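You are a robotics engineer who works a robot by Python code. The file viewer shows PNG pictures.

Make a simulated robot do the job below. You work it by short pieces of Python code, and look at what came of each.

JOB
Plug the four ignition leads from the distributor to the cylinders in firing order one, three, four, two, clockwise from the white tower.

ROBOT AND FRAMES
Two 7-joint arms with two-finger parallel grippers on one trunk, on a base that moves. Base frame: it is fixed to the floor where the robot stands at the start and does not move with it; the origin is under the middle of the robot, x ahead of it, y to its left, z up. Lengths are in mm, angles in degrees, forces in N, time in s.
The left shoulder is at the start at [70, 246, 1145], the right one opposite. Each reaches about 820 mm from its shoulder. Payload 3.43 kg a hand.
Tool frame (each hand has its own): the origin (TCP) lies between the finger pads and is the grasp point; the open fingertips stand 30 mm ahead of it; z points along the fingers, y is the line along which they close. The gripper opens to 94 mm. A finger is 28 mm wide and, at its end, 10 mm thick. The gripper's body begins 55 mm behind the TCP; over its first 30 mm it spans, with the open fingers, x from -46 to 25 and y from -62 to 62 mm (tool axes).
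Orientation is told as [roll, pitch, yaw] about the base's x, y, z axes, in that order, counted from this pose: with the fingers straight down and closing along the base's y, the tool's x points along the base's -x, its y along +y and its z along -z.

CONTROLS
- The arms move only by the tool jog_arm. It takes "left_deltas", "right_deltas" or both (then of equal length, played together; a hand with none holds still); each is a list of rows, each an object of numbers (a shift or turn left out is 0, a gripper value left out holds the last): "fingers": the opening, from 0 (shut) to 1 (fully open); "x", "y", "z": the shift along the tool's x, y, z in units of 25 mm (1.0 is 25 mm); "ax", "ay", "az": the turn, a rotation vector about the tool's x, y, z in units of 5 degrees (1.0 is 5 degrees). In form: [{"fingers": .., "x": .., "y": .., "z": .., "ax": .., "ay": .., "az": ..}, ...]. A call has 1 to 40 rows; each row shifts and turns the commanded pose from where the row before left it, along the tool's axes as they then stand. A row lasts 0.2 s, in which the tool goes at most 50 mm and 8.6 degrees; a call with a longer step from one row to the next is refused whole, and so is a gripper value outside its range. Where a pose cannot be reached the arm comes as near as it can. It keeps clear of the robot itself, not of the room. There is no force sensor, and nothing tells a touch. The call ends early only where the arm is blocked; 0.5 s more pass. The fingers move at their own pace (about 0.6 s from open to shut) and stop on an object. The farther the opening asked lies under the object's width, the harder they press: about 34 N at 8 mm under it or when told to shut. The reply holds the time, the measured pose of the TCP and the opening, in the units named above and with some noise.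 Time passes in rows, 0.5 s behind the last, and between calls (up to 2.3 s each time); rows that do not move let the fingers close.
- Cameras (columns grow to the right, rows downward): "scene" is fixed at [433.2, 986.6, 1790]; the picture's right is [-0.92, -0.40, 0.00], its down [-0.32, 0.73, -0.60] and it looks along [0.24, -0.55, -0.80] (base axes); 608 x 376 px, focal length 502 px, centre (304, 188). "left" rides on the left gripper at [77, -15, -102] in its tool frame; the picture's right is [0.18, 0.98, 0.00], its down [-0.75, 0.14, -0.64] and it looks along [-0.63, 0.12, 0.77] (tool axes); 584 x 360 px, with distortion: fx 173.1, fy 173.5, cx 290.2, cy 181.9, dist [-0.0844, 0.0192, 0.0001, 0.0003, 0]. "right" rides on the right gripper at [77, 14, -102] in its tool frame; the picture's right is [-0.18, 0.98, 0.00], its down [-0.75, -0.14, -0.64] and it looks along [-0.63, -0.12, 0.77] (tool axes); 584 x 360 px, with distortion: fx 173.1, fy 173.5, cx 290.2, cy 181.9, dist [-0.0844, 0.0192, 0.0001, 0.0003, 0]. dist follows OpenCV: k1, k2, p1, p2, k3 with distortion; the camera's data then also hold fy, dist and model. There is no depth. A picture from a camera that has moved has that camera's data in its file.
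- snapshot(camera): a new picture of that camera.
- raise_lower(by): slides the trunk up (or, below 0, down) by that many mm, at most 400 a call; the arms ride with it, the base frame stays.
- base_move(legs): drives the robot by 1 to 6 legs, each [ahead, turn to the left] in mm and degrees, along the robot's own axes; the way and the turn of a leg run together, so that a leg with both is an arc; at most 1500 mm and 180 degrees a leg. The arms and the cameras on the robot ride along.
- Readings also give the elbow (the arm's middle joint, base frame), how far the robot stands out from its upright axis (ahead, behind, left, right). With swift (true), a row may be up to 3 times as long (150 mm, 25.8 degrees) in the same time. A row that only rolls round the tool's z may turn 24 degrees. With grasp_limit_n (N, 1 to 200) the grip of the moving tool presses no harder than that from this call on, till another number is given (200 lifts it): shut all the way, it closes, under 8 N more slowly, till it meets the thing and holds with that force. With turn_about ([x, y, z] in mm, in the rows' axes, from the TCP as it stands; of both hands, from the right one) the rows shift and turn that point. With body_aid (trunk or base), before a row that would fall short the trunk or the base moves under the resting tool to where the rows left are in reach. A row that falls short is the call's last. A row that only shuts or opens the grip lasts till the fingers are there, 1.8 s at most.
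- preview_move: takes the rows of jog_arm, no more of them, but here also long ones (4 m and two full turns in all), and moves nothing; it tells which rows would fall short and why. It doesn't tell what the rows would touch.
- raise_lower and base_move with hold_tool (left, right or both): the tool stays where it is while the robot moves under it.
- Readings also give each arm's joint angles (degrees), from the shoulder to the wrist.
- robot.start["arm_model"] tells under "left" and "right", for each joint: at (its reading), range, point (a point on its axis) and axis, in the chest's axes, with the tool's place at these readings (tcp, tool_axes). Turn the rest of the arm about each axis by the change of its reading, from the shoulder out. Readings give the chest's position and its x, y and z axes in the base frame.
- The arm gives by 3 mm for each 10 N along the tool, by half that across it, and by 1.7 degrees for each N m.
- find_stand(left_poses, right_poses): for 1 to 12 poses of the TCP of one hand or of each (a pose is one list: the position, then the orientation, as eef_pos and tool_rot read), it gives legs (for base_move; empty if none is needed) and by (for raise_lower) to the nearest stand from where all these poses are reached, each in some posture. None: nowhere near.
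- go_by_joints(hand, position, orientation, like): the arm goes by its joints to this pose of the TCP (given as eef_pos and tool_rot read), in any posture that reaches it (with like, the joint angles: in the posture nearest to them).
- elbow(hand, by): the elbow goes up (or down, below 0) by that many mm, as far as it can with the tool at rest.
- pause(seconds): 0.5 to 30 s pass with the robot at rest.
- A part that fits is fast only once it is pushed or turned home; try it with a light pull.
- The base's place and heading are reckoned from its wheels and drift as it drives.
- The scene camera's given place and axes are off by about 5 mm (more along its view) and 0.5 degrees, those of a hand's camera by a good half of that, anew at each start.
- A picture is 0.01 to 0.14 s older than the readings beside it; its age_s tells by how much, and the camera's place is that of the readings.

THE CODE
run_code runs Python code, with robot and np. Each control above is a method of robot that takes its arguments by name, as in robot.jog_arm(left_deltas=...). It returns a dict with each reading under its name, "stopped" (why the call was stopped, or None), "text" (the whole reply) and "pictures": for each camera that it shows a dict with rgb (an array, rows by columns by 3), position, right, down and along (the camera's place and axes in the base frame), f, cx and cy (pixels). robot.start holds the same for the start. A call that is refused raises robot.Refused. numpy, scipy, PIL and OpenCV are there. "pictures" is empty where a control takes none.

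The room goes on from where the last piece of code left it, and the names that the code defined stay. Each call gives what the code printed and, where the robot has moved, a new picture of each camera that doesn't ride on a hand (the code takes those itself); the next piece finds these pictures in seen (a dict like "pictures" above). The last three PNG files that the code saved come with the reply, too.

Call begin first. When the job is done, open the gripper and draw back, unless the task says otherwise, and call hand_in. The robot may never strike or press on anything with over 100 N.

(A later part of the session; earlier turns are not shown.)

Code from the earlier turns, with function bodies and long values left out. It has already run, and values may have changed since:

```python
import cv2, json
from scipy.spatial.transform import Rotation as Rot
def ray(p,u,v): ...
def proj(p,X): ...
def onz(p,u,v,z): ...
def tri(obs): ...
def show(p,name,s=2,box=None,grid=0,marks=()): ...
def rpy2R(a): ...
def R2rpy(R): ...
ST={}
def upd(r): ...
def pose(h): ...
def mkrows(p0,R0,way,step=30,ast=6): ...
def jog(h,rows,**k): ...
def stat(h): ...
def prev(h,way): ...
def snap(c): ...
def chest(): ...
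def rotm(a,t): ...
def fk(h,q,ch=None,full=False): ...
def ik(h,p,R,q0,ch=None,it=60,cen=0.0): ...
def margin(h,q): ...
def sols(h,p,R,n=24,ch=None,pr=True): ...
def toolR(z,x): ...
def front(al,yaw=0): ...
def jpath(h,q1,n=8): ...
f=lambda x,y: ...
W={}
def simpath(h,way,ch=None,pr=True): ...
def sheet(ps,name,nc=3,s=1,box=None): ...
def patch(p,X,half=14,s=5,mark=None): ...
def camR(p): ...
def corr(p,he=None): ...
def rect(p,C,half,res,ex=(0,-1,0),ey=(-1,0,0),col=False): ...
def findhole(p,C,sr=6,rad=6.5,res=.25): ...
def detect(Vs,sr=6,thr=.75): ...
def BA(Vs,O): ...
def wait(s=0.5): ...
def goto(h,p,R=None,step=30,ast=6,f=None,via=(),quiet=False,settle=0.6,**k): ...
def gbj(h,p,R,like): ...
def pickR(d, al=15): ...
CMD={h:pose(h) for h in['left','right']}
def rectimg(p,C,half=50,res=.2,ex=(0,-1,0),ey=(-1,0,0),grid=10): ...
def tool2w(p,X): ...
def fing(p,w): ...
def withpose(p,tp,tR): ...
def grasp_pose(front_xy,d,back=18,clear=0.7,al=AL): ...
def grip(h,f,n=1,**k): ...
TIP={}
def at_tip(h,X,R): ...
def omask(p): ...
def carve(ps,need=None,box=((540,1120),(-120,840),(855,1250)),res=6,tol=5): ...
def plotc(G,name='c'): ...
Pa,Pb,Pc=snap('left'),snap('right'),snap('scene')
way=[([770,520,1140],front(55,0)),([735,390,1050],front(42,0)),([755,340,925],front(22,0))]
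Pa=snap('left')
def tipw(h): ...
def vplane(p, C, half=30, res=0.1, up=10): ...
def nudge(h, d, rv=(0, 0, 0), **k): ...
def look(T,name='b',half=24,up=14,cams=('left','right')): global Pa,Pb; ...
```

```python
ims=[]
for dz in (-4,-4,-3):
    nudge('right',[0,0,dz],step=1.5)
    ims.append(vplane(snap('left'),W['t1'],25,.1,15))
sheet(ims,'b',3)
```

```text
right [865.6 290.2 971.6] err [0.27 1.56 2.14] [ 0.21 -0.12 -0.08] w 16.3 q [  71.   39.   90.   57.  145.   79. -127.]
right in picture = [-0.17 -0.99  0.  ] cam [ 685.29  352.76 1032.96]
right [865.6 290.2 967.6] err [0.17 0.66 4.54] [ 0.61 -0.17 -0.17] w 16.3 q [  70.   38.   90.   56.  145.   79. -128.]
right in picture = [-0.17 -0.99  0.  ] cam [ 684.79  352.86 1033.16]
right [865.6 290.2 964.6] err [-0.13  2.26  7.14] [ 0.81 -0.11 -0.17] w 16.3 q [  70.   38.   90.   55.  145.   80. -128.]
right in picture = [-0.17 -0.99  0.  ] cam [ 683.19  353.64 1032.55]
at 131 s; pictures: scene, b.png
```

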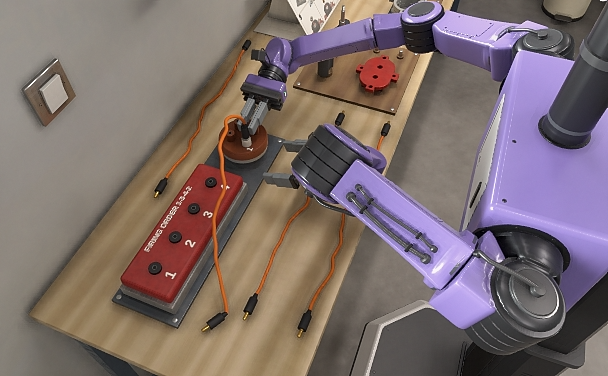

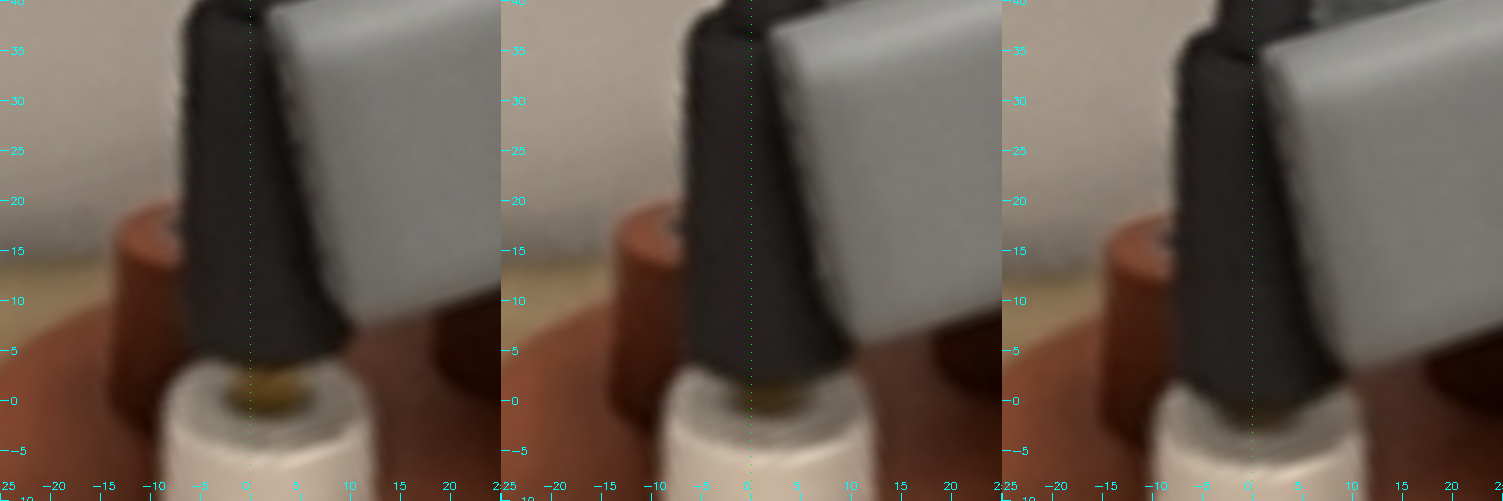

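```python
wait(2);print(pose('right')[0]-CMD['right'][0],ST['chest position']);stat('right')
Pa=snap('left');show(Pa,'a',2.5,grid=50)
show(snap('scene'),'b',4,(200,0,460,170))
look(W['t1'],'c',25,15)
```

```text
[-0.13  2.36  7.14] [241.2, 396.2, 1203.6]
right [865.5, 292.6, 971.7] [1.0, 77.8, -87.2] w 16.3 q [70.1, 37.8, 90.5, 55.3, 145.0, 79.6, -128.0] el [567.2, 13.9, 1121.7]
right in picture = [-0.17 -0.99  0.  ] cam [ 683.19  353.74 1032.65]
right in picture = [0.99 0.13 0.  ] cam [ 879.89  212.78 1066.07]
at 133 s; pictures: scene, a.png, b.png, c.png
```

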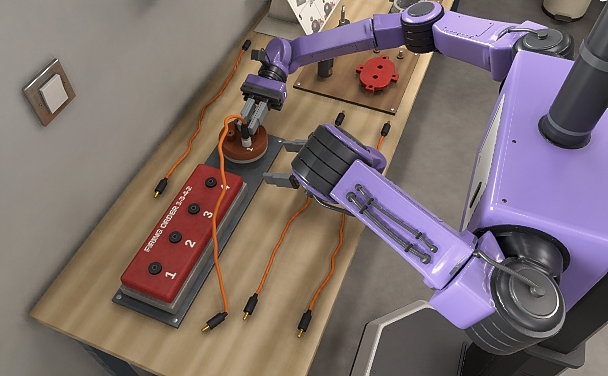

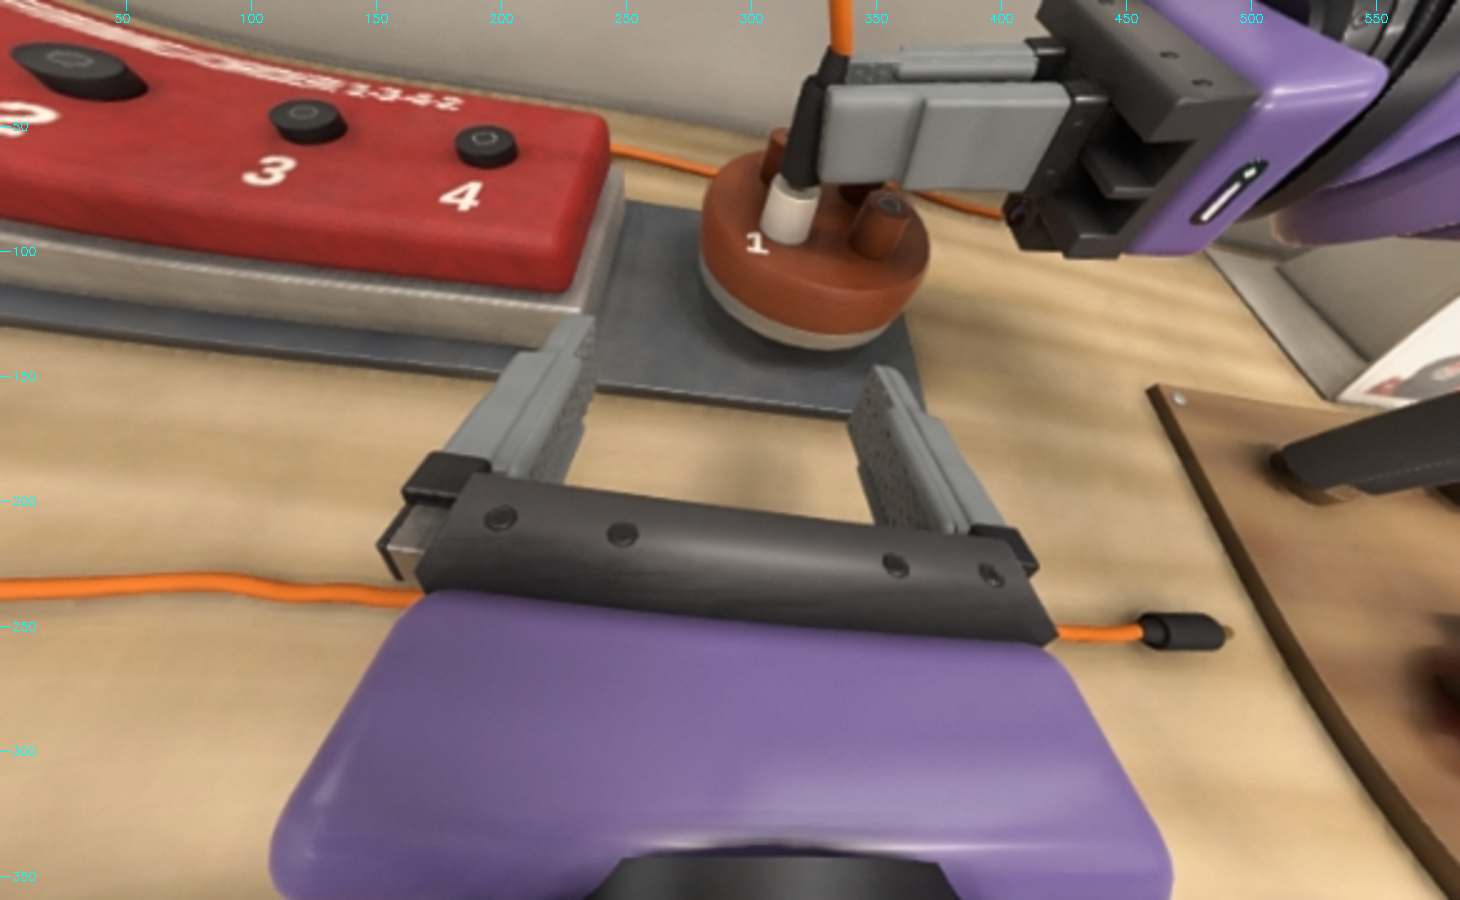

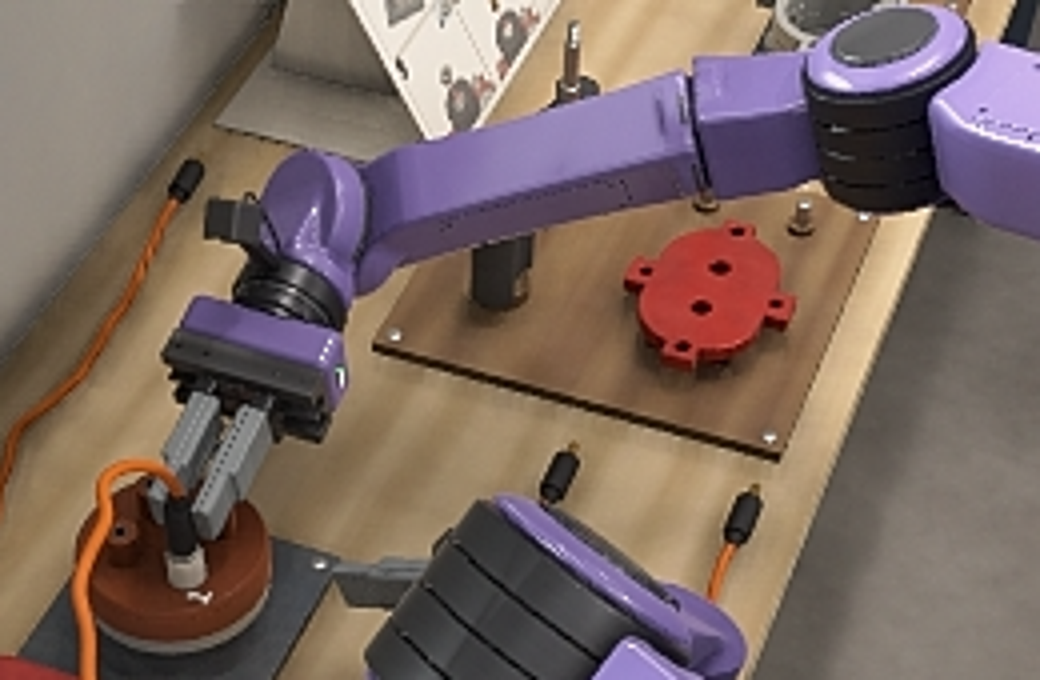

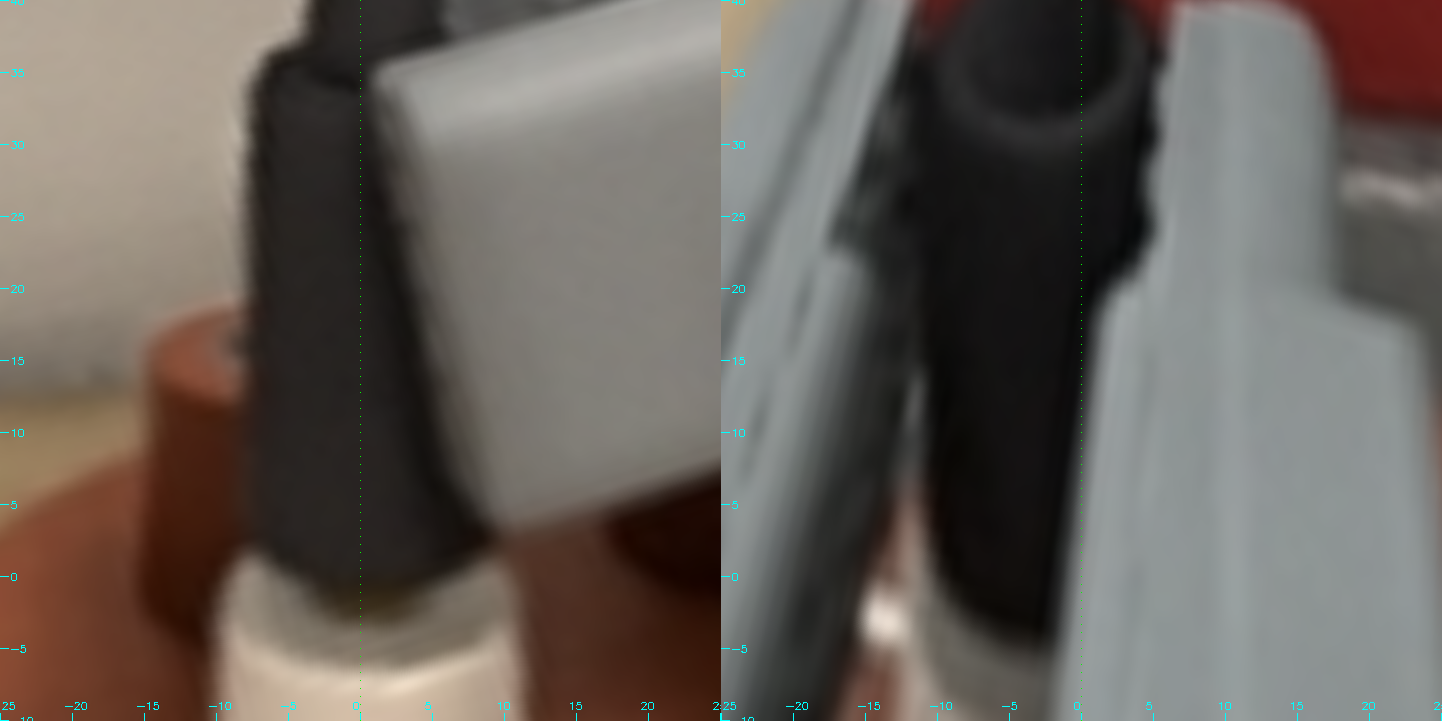

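```python
Pobs=snap('left')
def same(p,ref):  # a new picture from a camera that has not moved, with the earlier pose
    q=dict(ref);q['rgb']=p['rgb'];return q
ims=[vplane(Pobs,W['t1'],25,.1,15)]
for dz in (-1.5,-1.5):
    nudge('right',[0,0,dz],step=1.5)
    ims.append(vplane(same(snap('left'),Pobs),W['t1'],25,.1,15))
sheet(ims,'b',3)
```

```text
right in picture = [-0.17 -0.99  0.  ] cam [ 683.19  353.74 1032.65]
right [865.6 290.2 963.1] err [-0.43  1.46  6.94] [ 1.01 -0.19 -0.07] w 16.3 q [  70.   38.   91.   55.  145.   80. -128.]
right in picture = [-0.17 -0.99  0.  ] cam [ 683.19  353.74 1032.65]
right [865.6 290.2 961.6] err [0.57 2.86 5.64] [ 0.8  -0.03  0.12] w 16.3 q [  70.   37.   90.   54.  145.   80. -129.]
right in picture = [-0.17 -0.99  0.  ] cam [ 683.19  353.74 1032.65]
at 136 s; pictures: scene, b.png
```

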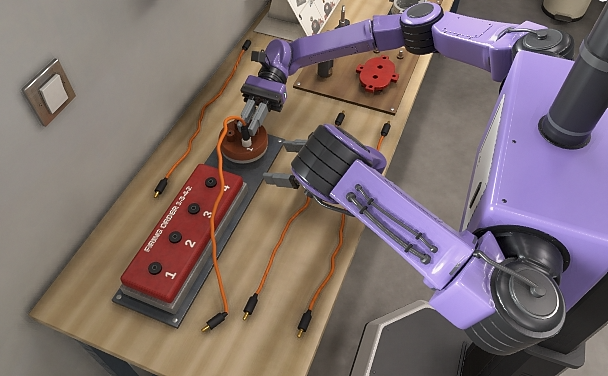

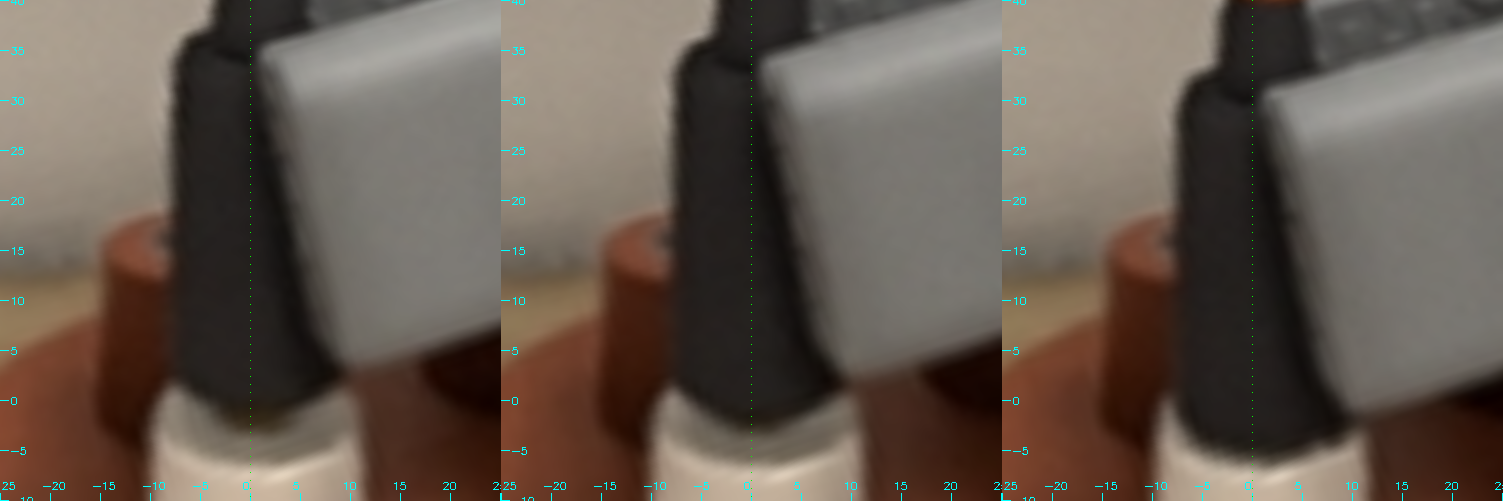

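```python
ims=[]
for dz in (-1.5,7.5,2.5):
    nudge('right',[0,0,dz],step=2)
    ims.append(vplane(same(snap('left'),Pobs),W['t1'],25,.1,15))
sheet(ims,'b',3)
```

```text
right [865.6 290.2 960.1] err [-1.23  1.06  4.74] [ 1.   -0.02  0.02] w 16.3 q [  70.   37.   90.   54.  145.   80. -129.]
right in picture = [-0.17 -0.99  0.  ] cam [ 683.19  353.74 1032.65]
right [865.6 290.2 967.6] err [-1.13  1.56 -2.26] [-0.    0.11  0.1 ] w 16.3 q [  70.   38.   90.   56.  144.   79. -127.]
right in picture = [-0.17 -0.99  0.  ] cam [ 683.19  353.74 1032.65]
right [865.6 290.2 970.1] err [ 0.37  1.96 -3.86] [-0.41  0.38  0.26] w 16.3 q [  70.   38.   90.   56.  144.   79. -127.]
right in picture = [-0.17 -0.99  0.  ] cam [ 683.19  353.74 1032.65]
at 140 s; pictures: scene, b.png
```

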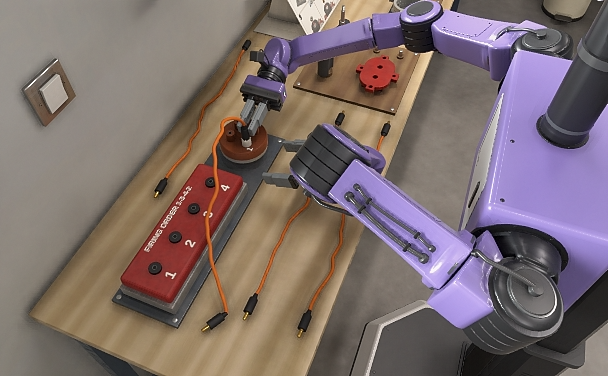

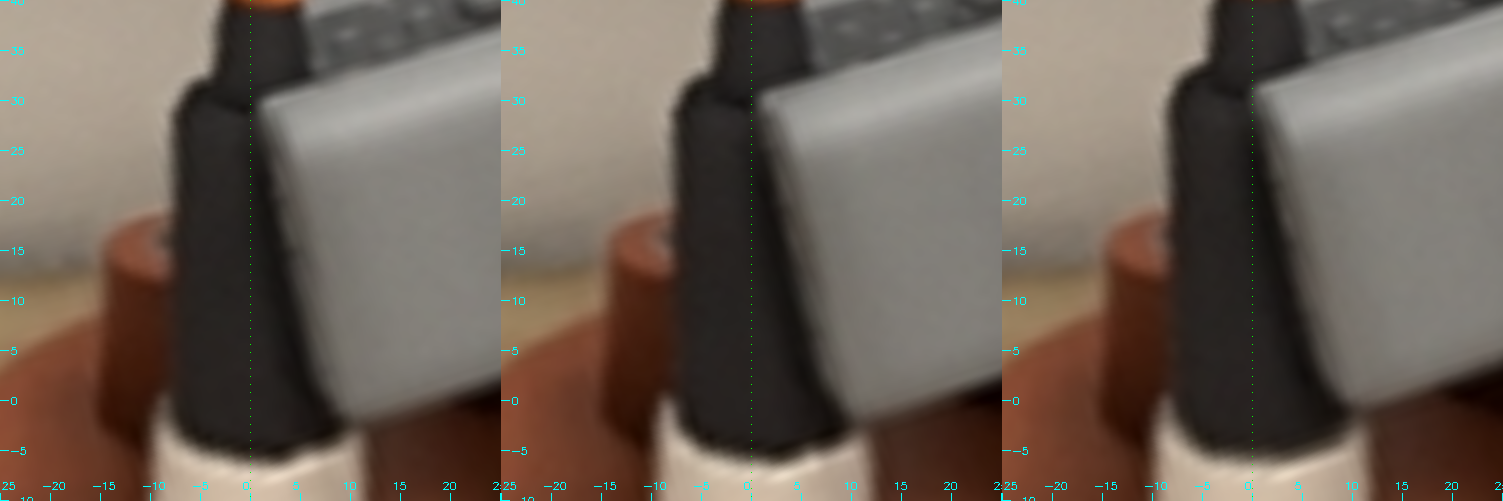

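```python
nudge('right',[0,0,-9],step=2)
nudge('right',[0,0,4.5],step=2)
grip('right',0.36)
ims=[vplane(same(snap('left'),Pobs),W['t1'],25,.1,15)]
p,R=CMD['right'];goto('right',p-45*R[:,2]+[0,0,5],R,step=10)
ims.append(vplane(same(snap('left'),Pobs),W['t1'],25,.1,15))
sheet(ims,'b',2)
show(snap('left'),'a',2.5,grid=50)
```

```text
right [865.6 290.2 961.1] err [0.67 0.86 5.14] [0.9  0.02 0.21] w 16.3 q [  70.   37.   91.   54.  145.   80. -129.]
right [865.6 290.2 965.6] err [0.77 1.26 0.94] [0.3  0.15 0.09] w 16.3 q [  70.   38.   90.   55.  144.   80. -128.]
right width 33.7
right in picture = [-0.17 -0.99  0.  ] cam [ 683.19  353.74 1032.65]
right [867.1 246.4 980.7] err [ 0.15  2.28 -0.19] [0.3  0.15 0.09] w 33.7 q [  71.   42.   90.   54.  143.   86. -130.]
right in picture = [-0.17 -0.99  0.  ] cam [ 683.19  353.74 1032.65]
at 146 s; pictures: scene, b.png, a.png
```

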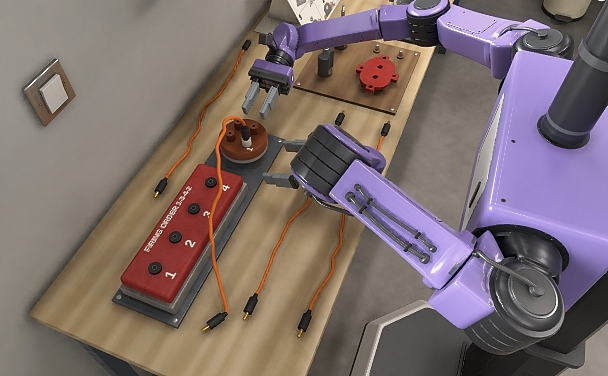

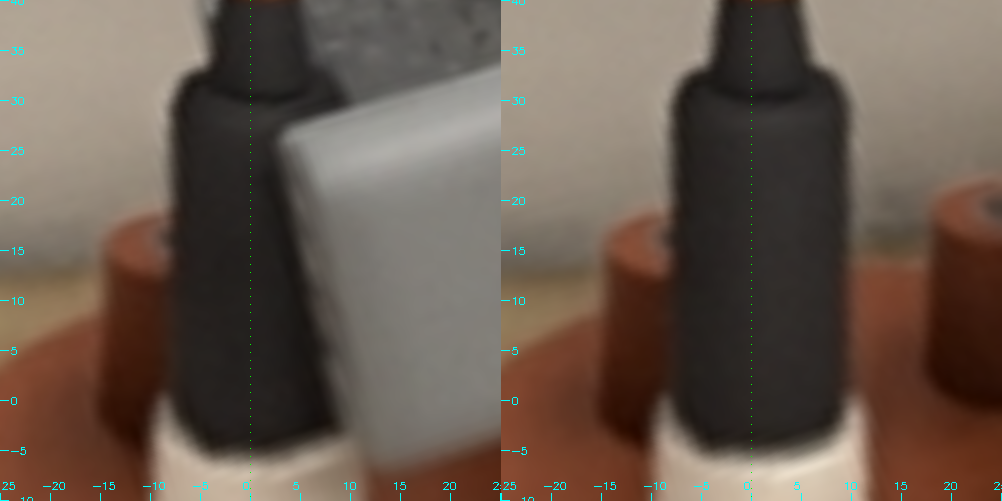

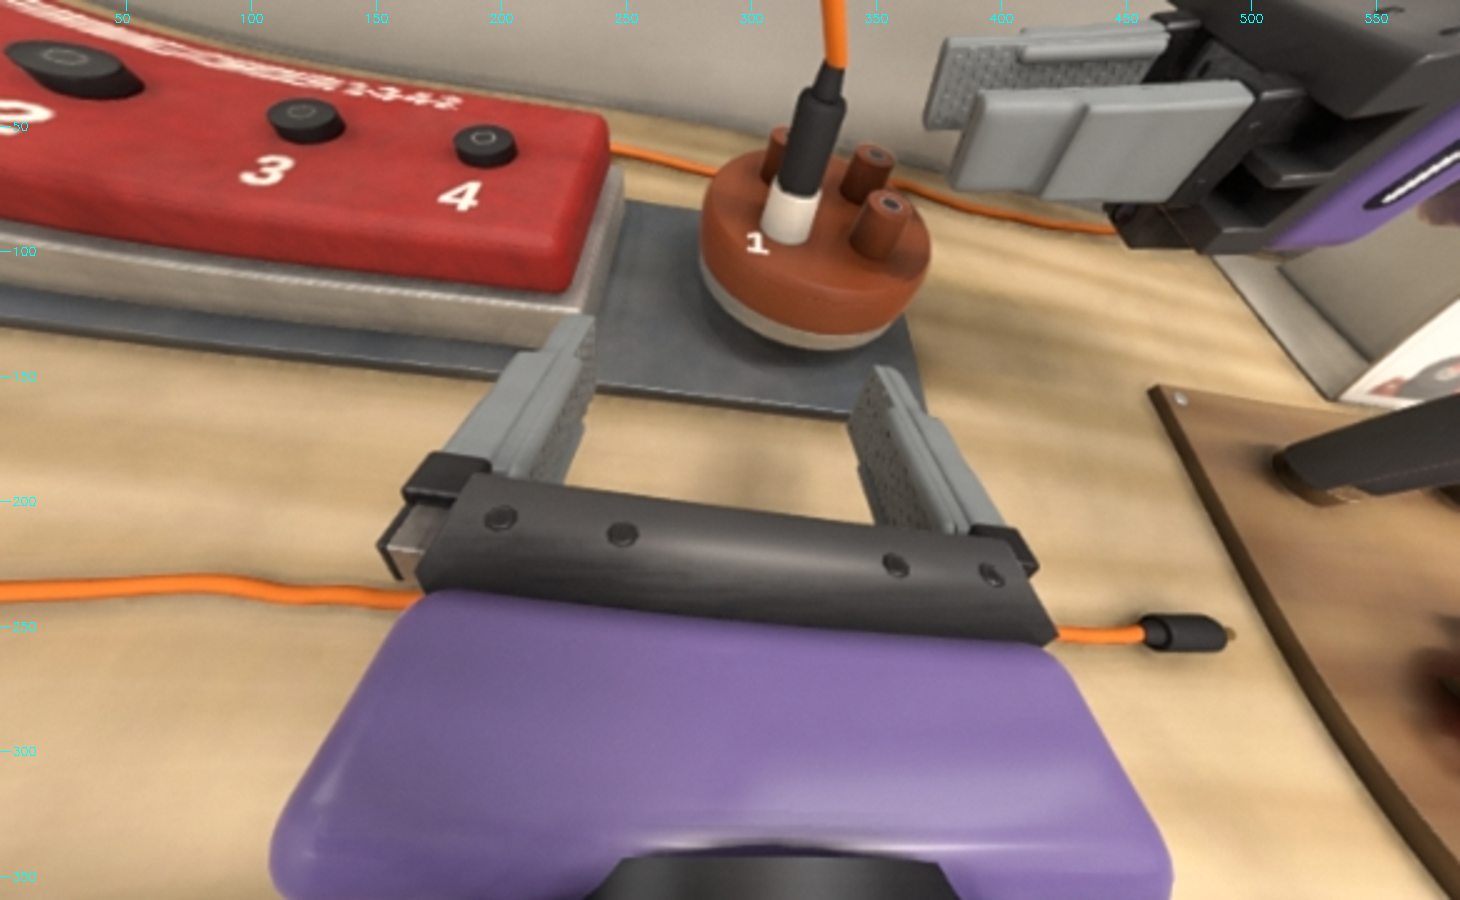

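```python
show(snap('scene'),'c',8,(185,280,275,345),10)
way=[([725,380,1040],front(42,0)),([735,520,1120],front(60,0)),([700,700,1040],front(65,0)),([715,705,960],front(60,0))]
if simpath('left',way): goto('left',*way[-1],via=way[:-1],step=25,ast=4)
Q1=snap('left');show(Q1,'a',2.5,grid=50)
sheet([rectimg(Q1,[770,700,864])],'b',1)
```

```text
[ 725.  380. 1040.] True 17 [113.  10.  66. 114.  29.  88.  85.] el [ 567.  684. 1308.]
[ 735.  520. 1120.] True 25 [120.  40.  73. 118.  57.  88.  50.] el [ 500.  823. 1316.]
[ 700.  700. 1040.] True 15 [116.  76.  65. 129.  51.  82.  28.] el [ 372.  926. 1233.]
[715. 705. 960.] True 16 [104.  75.  60. 126.  39.  67.  41.] el [ 382.  924. 1215.]
left [715. 705. 960.] err [ 2.   0.7 -0.5] [ 0.26  0.2  -0.05] w 94.3 q [119.  71.  44. 126.  42.  61.  45.]
at 152 s; pictures: scene, c.png, a.png, b.png
```

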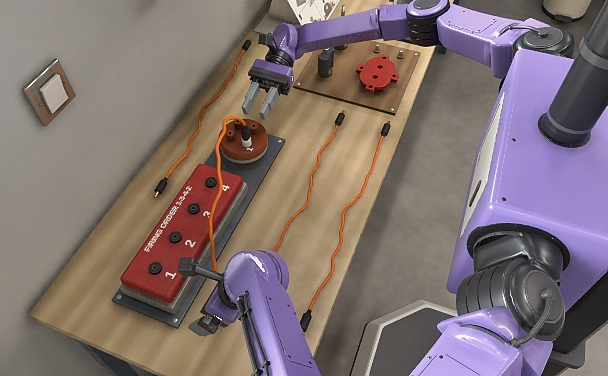

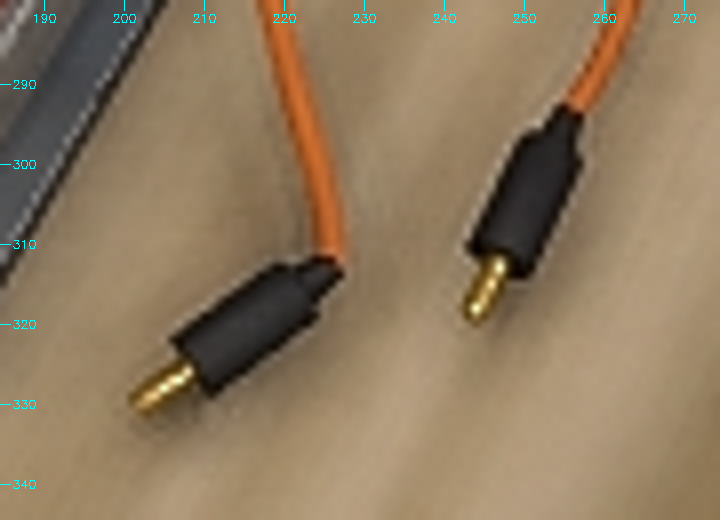

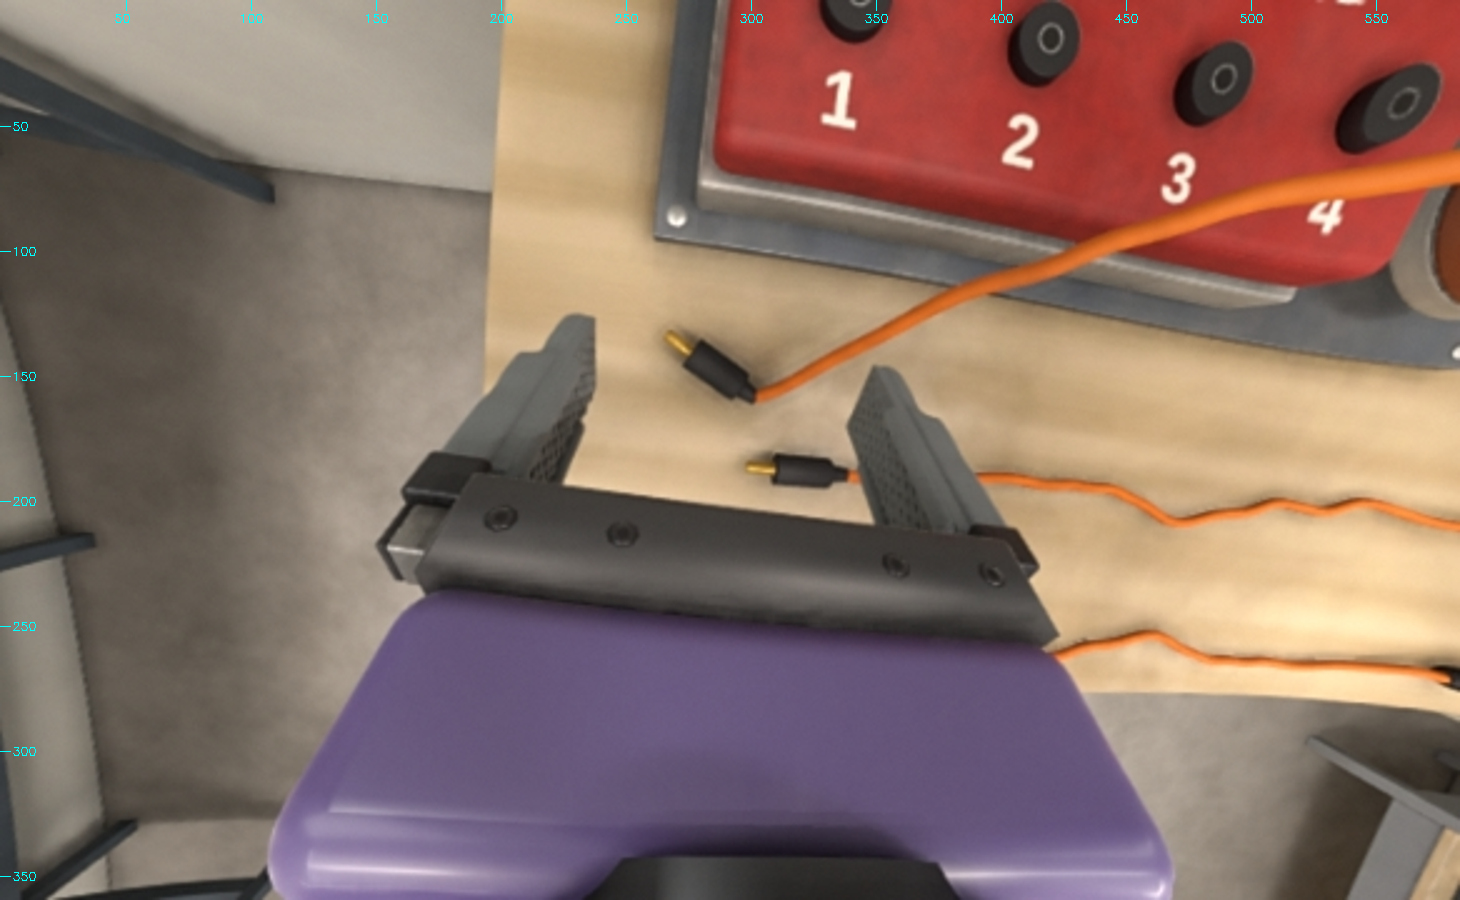

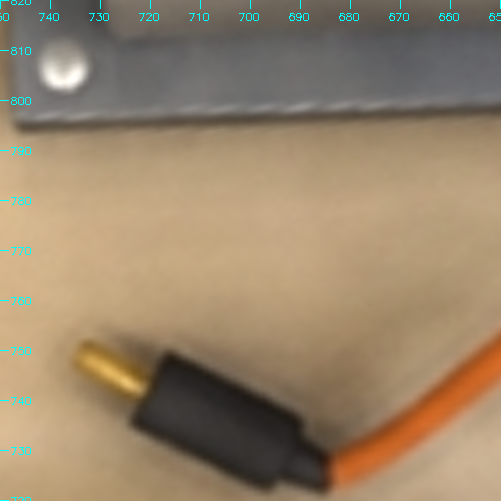

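```python
gp,gR=grasp_pose([742.5,720],[0.42,0.906])
way=[([715,730,990],front(75,-60)),(gp+[0,25,85],gR),(gp+[0,10,40],gR),(gp,gR)]
simpath('left',way)
goto('left',[725,740,950],front(70,-60),f=0.45);Q2=snap('left')
goto('left',gp+[0,15,70],gR);Q3=snap('left')
show(Q3,'a',2.5,grid=50)
sheet([rectimg(q,[735,705,864],40,.16) for q in (Q1,Q2,Q3)],'b',3)
```

```text
[715. 730. 990.] True 20 [120.  69.  50. 109.  84.  74. -52.] el [ 397.  916. 1253.]
[732. 722. 974.] True 36 [120.  50.  45. 108.  64.  84. -90.] el [ 468.  868. 1289.]
[732. 707. 929.] True 38 [113.  47.  46. 106.  61.  80. -84.] el [ 488.  857. 1270.]
[732. 697. 889.] True 41 [107.  44.  47. 103.  59.  76. -80.] el [ 504.  847. 1250.]
left [725. 740. 950.] err [2.9 0.2 0.1] [ 0.35 -0.01 -0.03] w 42.4 q [119.  68.  43. 104.  92.  61. -55.]
left [731.7 711.6 959. ] err [ 2.34 -0.52 -0.2 ] [ 0.26  0.09 -0.38] w 42.4 q [125.  42.  35. 107.  73.  74. -85.]
at 159 s; pictures: scene, a.png, b.png
```

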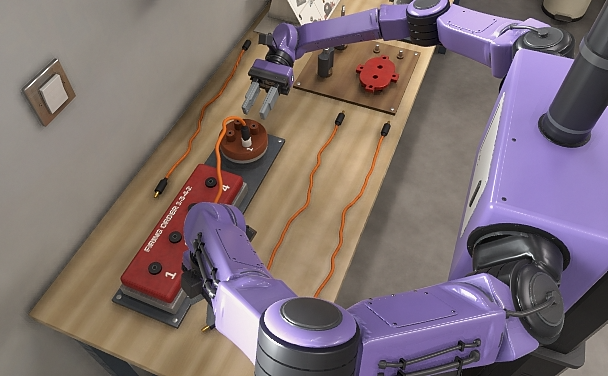

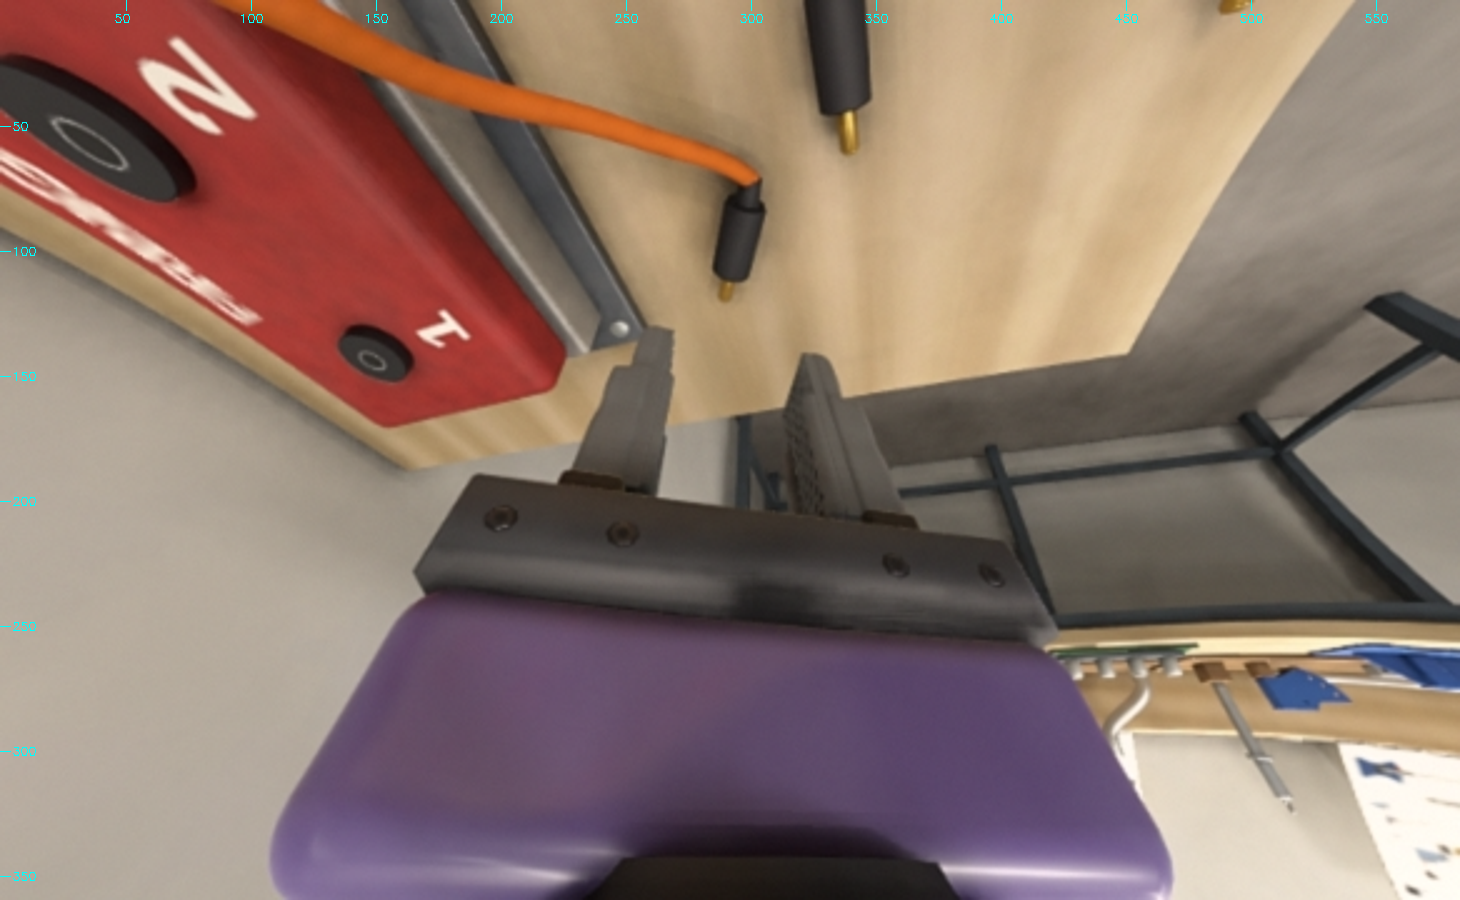

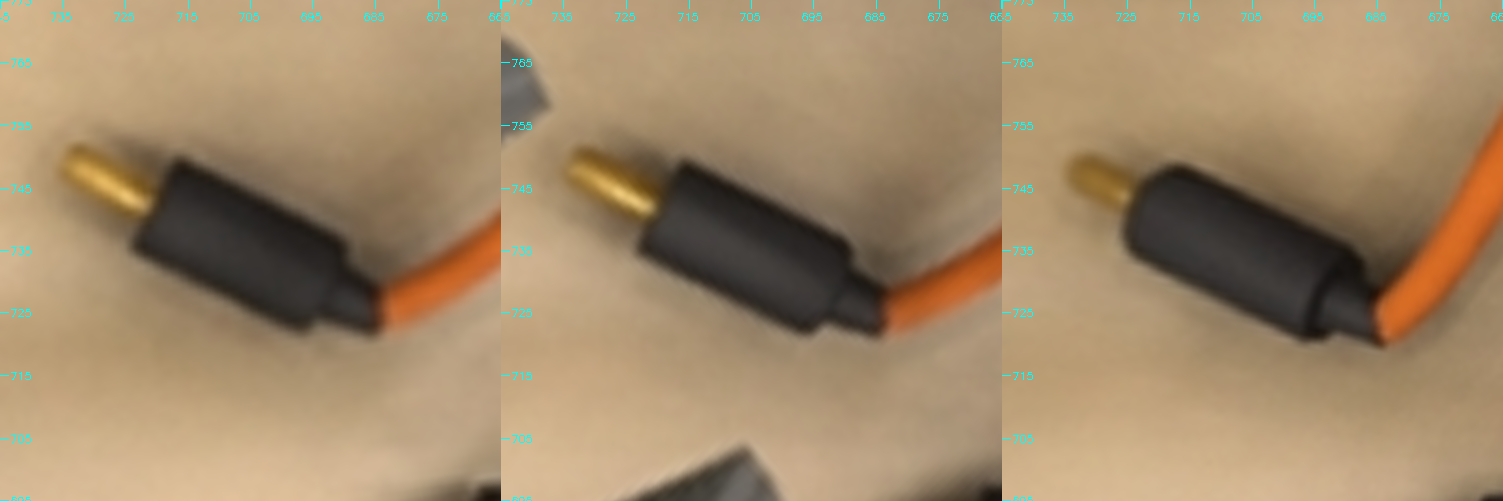

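```python
def shift(p0,p1,uv,half=16):
    a=patch(p0,uv,half,4).astype(np.float32).mean(2);b=patch(p1,uv,half,4).astype(np.float32).mean(2)
    M=np.eye(2,3,dtype=np.float32)
    try: _,M=cv2.findTransformECC(a,b,M,cv2.MOTION_TRANSLATION,(3,100,1e-5),None,3)
    except Exception as e: return np.array([np.nan,np.nan])
    return M[:,2]/4
def descend(h,gp,gR,X,zs=(4,2,0,-2,-4,-6)):
    last=None
    for dz in zs:
        goto(h,gp+[0,0,dz],gR,step=6,quiet=True);p=snap(h);uv=proj(corr(p),X)
        s=shift(last,p,uv,9) if last else np.array([0,9.])
        print(dz,'err',pose(h)[0]-CMD[h][0],'shift px',s,'expected',uv-proj(corr(p),np.array(X)-[0,0,2]));last=p
        if s[1]<0.55: break
    return p
AL=12
gp,gR=grasp_pose([742,720],[0.42,0.906],back=18.5,al=AL)
goto('left',gp+[0,0,25],gR,f=0.38,step=12)
Q4=snap('left')
Q5=descend('left',gp,gR,[742,720,864])
sheet([Q4,Q5],'a',2,6,(235,95,345,195))
```

```text
left [731.6 697.6 913.7] err [ 1.1  -0.36 -0.16] [ 0.22  0.   -0.21] w 35.4 q [118.  40.  37. 104.  73.  68. -81.]
4 err [ 0.7  -0.06 -0.26] shift px [0. 9.] expected [-0.07  1.49]
2 err [ 1.5   1.34 -0.36] shift px [0.03 1.72] expected [-0.08  1.52]
0 err [ 1.3   0.64 -0.96] shift px [0.07 1.67] expected [-0.08  1.53]
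-2 err [ 2.1  -0.46 -0.36] shift px [0.1  1.74] expected [-0.08  1.55]
-4 err [1.   1.44 0.34] shift px [0.12 0.95] expected [-0.08  1.57]
-6 err [ 3.1   1.44 -0.46] shift px [-0.53  1.68] expected [-0.08  1.6 ]
at 168 s; pictures: scene, a.png
```

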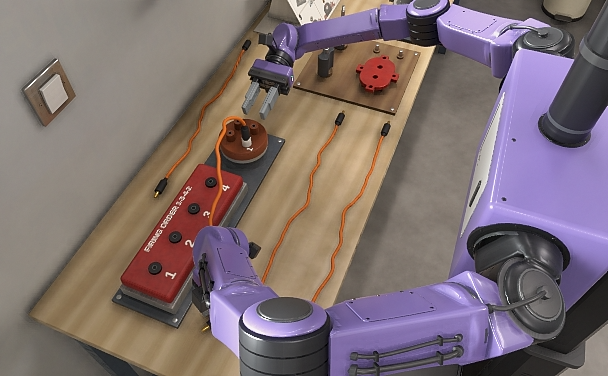

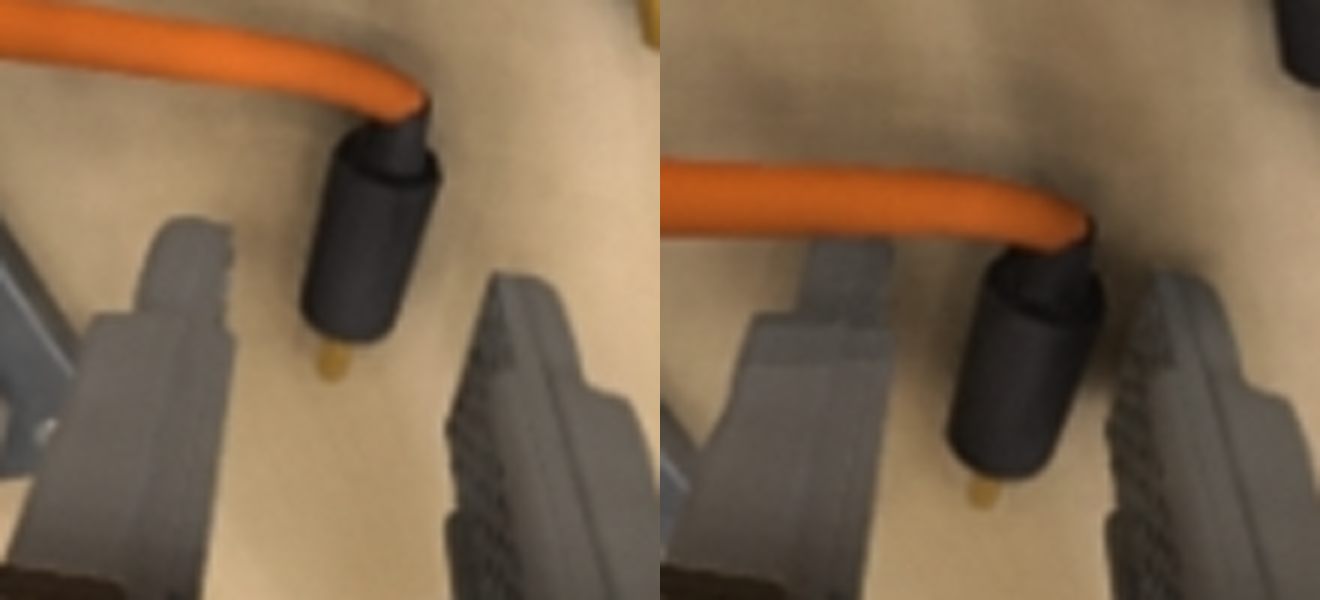

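```python
Q6=descend('left',gp,gR,[742,720,864],zs=(-6,-7.5,-9,-10.5))
sheet([Q5,Q6],'a',2,6,(235,95,345,195))
```

```text
-6 err [ 3.1   1.44 -0.36] shift px [0. 9.] expected [-0.08  1.6 ]
-7.5 err [3.2  1.44 0.84] shift px [0.04 0.26] expected [-0.08  1.6 ]
at 170 s; pictures: scene, a.png
```

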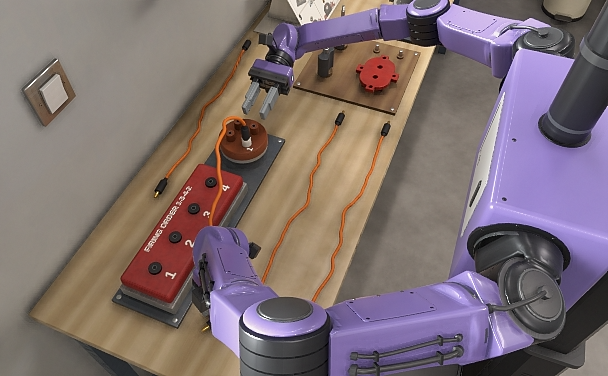

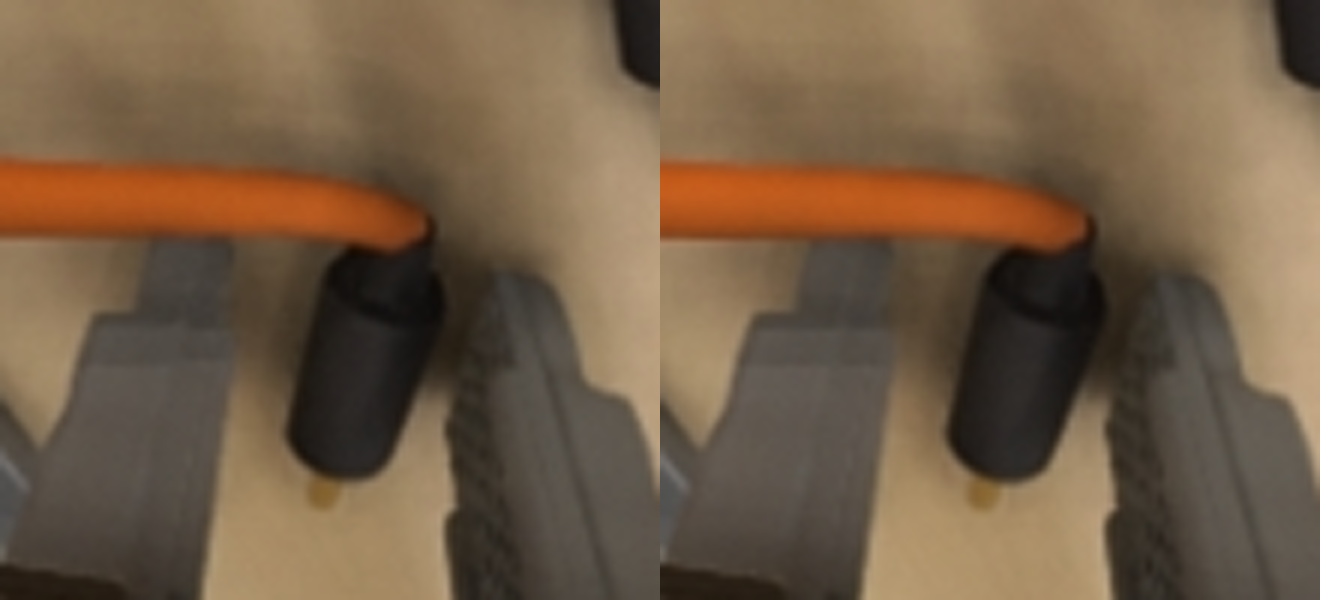

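```python
gp=gp+[0,0,-5.5];ZT=850.3
goto('left',gp,gR)
grip('left',0);Q7=snap('left')
TIP['left']=np.array([-(18.5+16)*np.cos(np.radians(AL)),0,30+(18.5+16)*np.sin(np.radians(AL))])+(8.5-0.7-14*np.sin(np.radians(AL)))*np.array([-np.sin(np.radians(AL)),0,-np.cos(np.radians(AL))]);print(TIP)
goto('left',gp+[0,0,50],gR,step=12);Q8=snap('left')
sheet([Q7,Q8],'a',2,6,(235,95,345,195))
Ri=front(AL,-30)
way=[(gp+[10,5,130],gR),([790,720,1030],front(60,-80)),(at_tip('left',W['c1']+[0,0,50],front(25,-40)),front(25,-40)),(at_tip('left',W['c1']+[0,0,10],Ri),Ri)]
simpath('left',way)
for yw in (0,-15,-45,-60):
    Ri=front(AL,yw);print(yw);sols('left',at_tip('left',W['c1']+[0,0,0],Ri),Ri,12)
```

```text
left [731.6 697.6 883.2] err [ 3.3   1.44 -0.36] [ 0.13  0.05 -0.21] w 35.4 q [113.  39.  37. 102.  72.  65. -79.]
left width 15.4
{'right': array([-34.69,   0.93,  35.18]), 'left': array([-34.76,   0.  ,  32.39])}
left [731.6 697.6 933.2] err [ 2.1   0.34 -0.36] [ 0.13  0.05 -0.21] w 15.3 q [120.  41.  37. 105.  74.  70. -83.]
[ 742.  703. 1013.] True 39 [129.  44.  40. 105.  78.  81. -93.] el [ 472.  844. 1330.]
[ 790.  720. 1030.] True 44 [110.  58.  61.  84. 108.  79. -93.] el [ 451.  888. 1252.]
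[ 862.  690. 1022.] True 32 [ 82.  67.  83.  94. 132.  21. -62.] el [ 423.  907. 1185.]
[852. 693. 977.] True 19 [ 34.  63. 128.  97. 139.   6. -78.] el [ 383.  898. 1090.]
0
   [ 85.  57.  62. 107. -39.  59. 103.] m 37 elbow [ 459.  886. 1178.]
   [ 54.  60.  99. 108. -37.  52.  87.] m 36 elbow [ 422.  890. 1111.]
   [117.  26.  15. 107. -35.  73. 138.] m 34 elbow [ 538.  780. 1302.]
   [ 120.    1.   -2.  107. -164.  -77.   24.] m 0 elbow [ 562.  665. 1326.]
-15
   [ 85.  63.  62. 104. -52.  35. 123.] m 40 elbow [ 435.  900. 1180.]
   [ 36.  62. 121. 104. -31.  22.  87.] m 26 elbow [ 387.  896. 1090.]
   [118.  34.  12. 104. -57.  61. 151.] m 21 elbow [ 518.  814. 1295.]
   [ 80.  64.  69. 104. 146. -33. -44.] m 18 elbow [ 429.  902. 1170.]
   [117.  36.  14. 104. 155. -59.   2.] m 9 elbow [ 514.  821. 1291.]
   [ 111.  -21.  -27.  104.  -41.   90. -172.] m 0 elbow [ 569.  570. 1281.]
-45
   [100.  55.  41.  83.  65. -43.  47.] m 61 elbow [ 467.  882. 1215.]
   [ 83.  62.  67.  83.  40. -35.  58.] m 61 elbow [ 442.  896. 1175.]
   [113.  20.  -6.  83. 125. -81.  51.] m 39 elbow [ 552.  761. 1287.]
   [  38.   59.  128.   83.  143.   34. -101.] m 19 elbow [ 403.  887. 1084.]
   [  93.   58.   51.   83. -145.   39. -149.] m 19 elbow [ 455.  890. 1198.]
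   [  35.  -16. -132.   83. -100. -114.  135.] m 7 elbow [482. 598. 987.]
   [  46.  -23. -116.   83.  -15.  124. -135.] m 0 elbow [ 512.  570. 1026.]
-60
   [ 86.  52.  58.  66.  40. -61.  75.] m 64 elbow [ 480.  870. 1179.]
   [105.  21.  -6.  66. 114. -92.  67.] m 44 elbow [ 559.  766. 1250.]
   [  50.   53.  118.   66.  139.   61. -114.] m 25 elbow [ 444.  870. 1093.]
   [ 102.   40.   24.   66. -145.   72. -155.] m 17 elbow [ 518.  835. 1228.]
   [  45.   -8. -128.   66.  -92. -132.  138.] m 15 elbow [ 517.  641. 1016.]
   [  51.  -12. -117.   66.  -25.  139. -149.] m 11 elbow [ 533.  626. 1037.]
   [  74.  -15.  -80.   66. -136. -144.  120.] m 8 elbow [ 574.  615. 1122.]
at 174 s; pictures: scene, a.png
```

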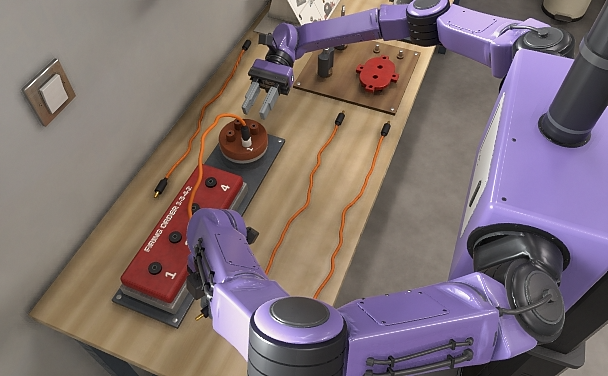

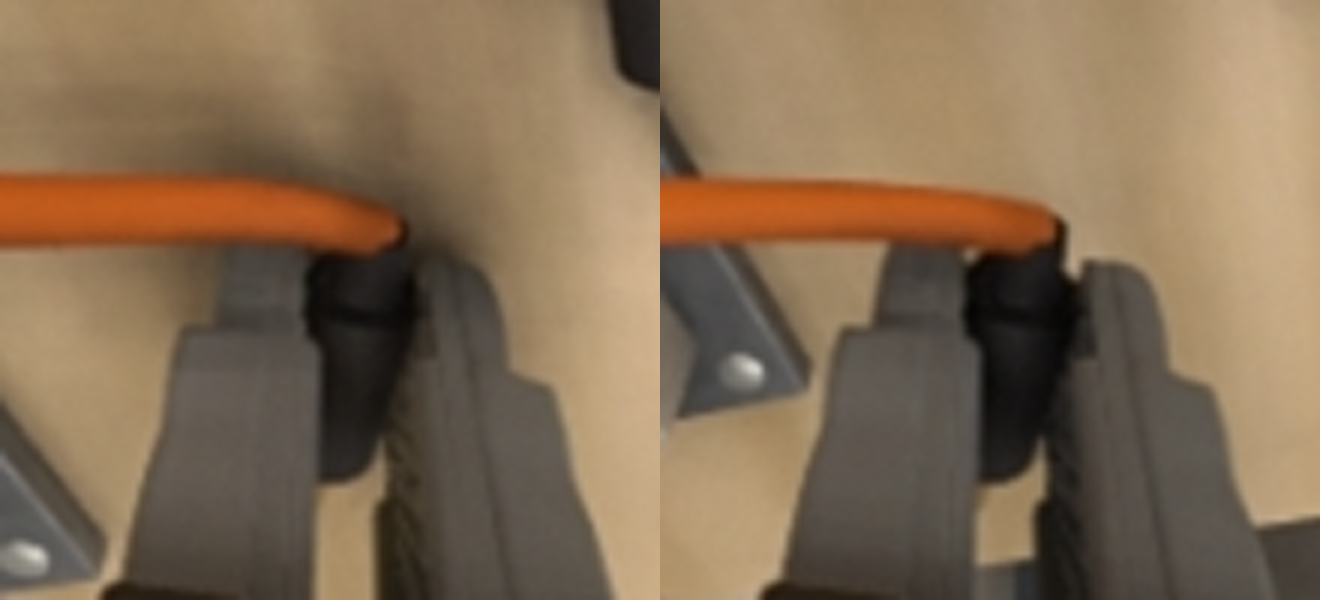

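```python
Ri=front(AL,0)
way=[(gp+[10,5,110],gR),([780,710,1020],front(65,-105)),([800,690,1025],front(65,-40)),([820,680,1025],front(55,0)),(at_tip('left',W['c1']+[0,0,45],Ri),Ri)]
if simpath('left',way): goto('left',*way[-1],via=way[:-1],step=20,ast=4)
Pa=snap('left');show(Pa,'a',2.5,grid=50);show(snap('right'),'b',2,grid=50)
```

```text
[742. 703. 993.] True 39 [127.  43.  38. 105.  78.  78. -91.] el [ 478.  841. 1325.]
[ 780.  710. 1020.] True 47 [ 112.   50.   54.   78.  108.   90. -120.] el [ 482.  862. 1268.]
[ 800.  690. 1025.] True 45 [115.  59.  57.  99.  89.  62. -27.] el [ 445.  890. 1265.]
[ 820.  680. 1025.] True 36 [115.  56.  56. 108.  53.  60.  42.] el [ 457.  881. 1270.]
[ 849.  681. 1012.] True 29 [ 91.  61.  62. 112. -31.  57.  97.] el [ 448.  894. 1197.]
left [ 848.8  681.  1012.1] err [2.4  0.28 0.84] [ 0.25 -0.    0.17] w 15.3 q [103.  56.  48. 112. -31.  59. 105.]
at 187 s; pictures: scene, a.png, b.png
```

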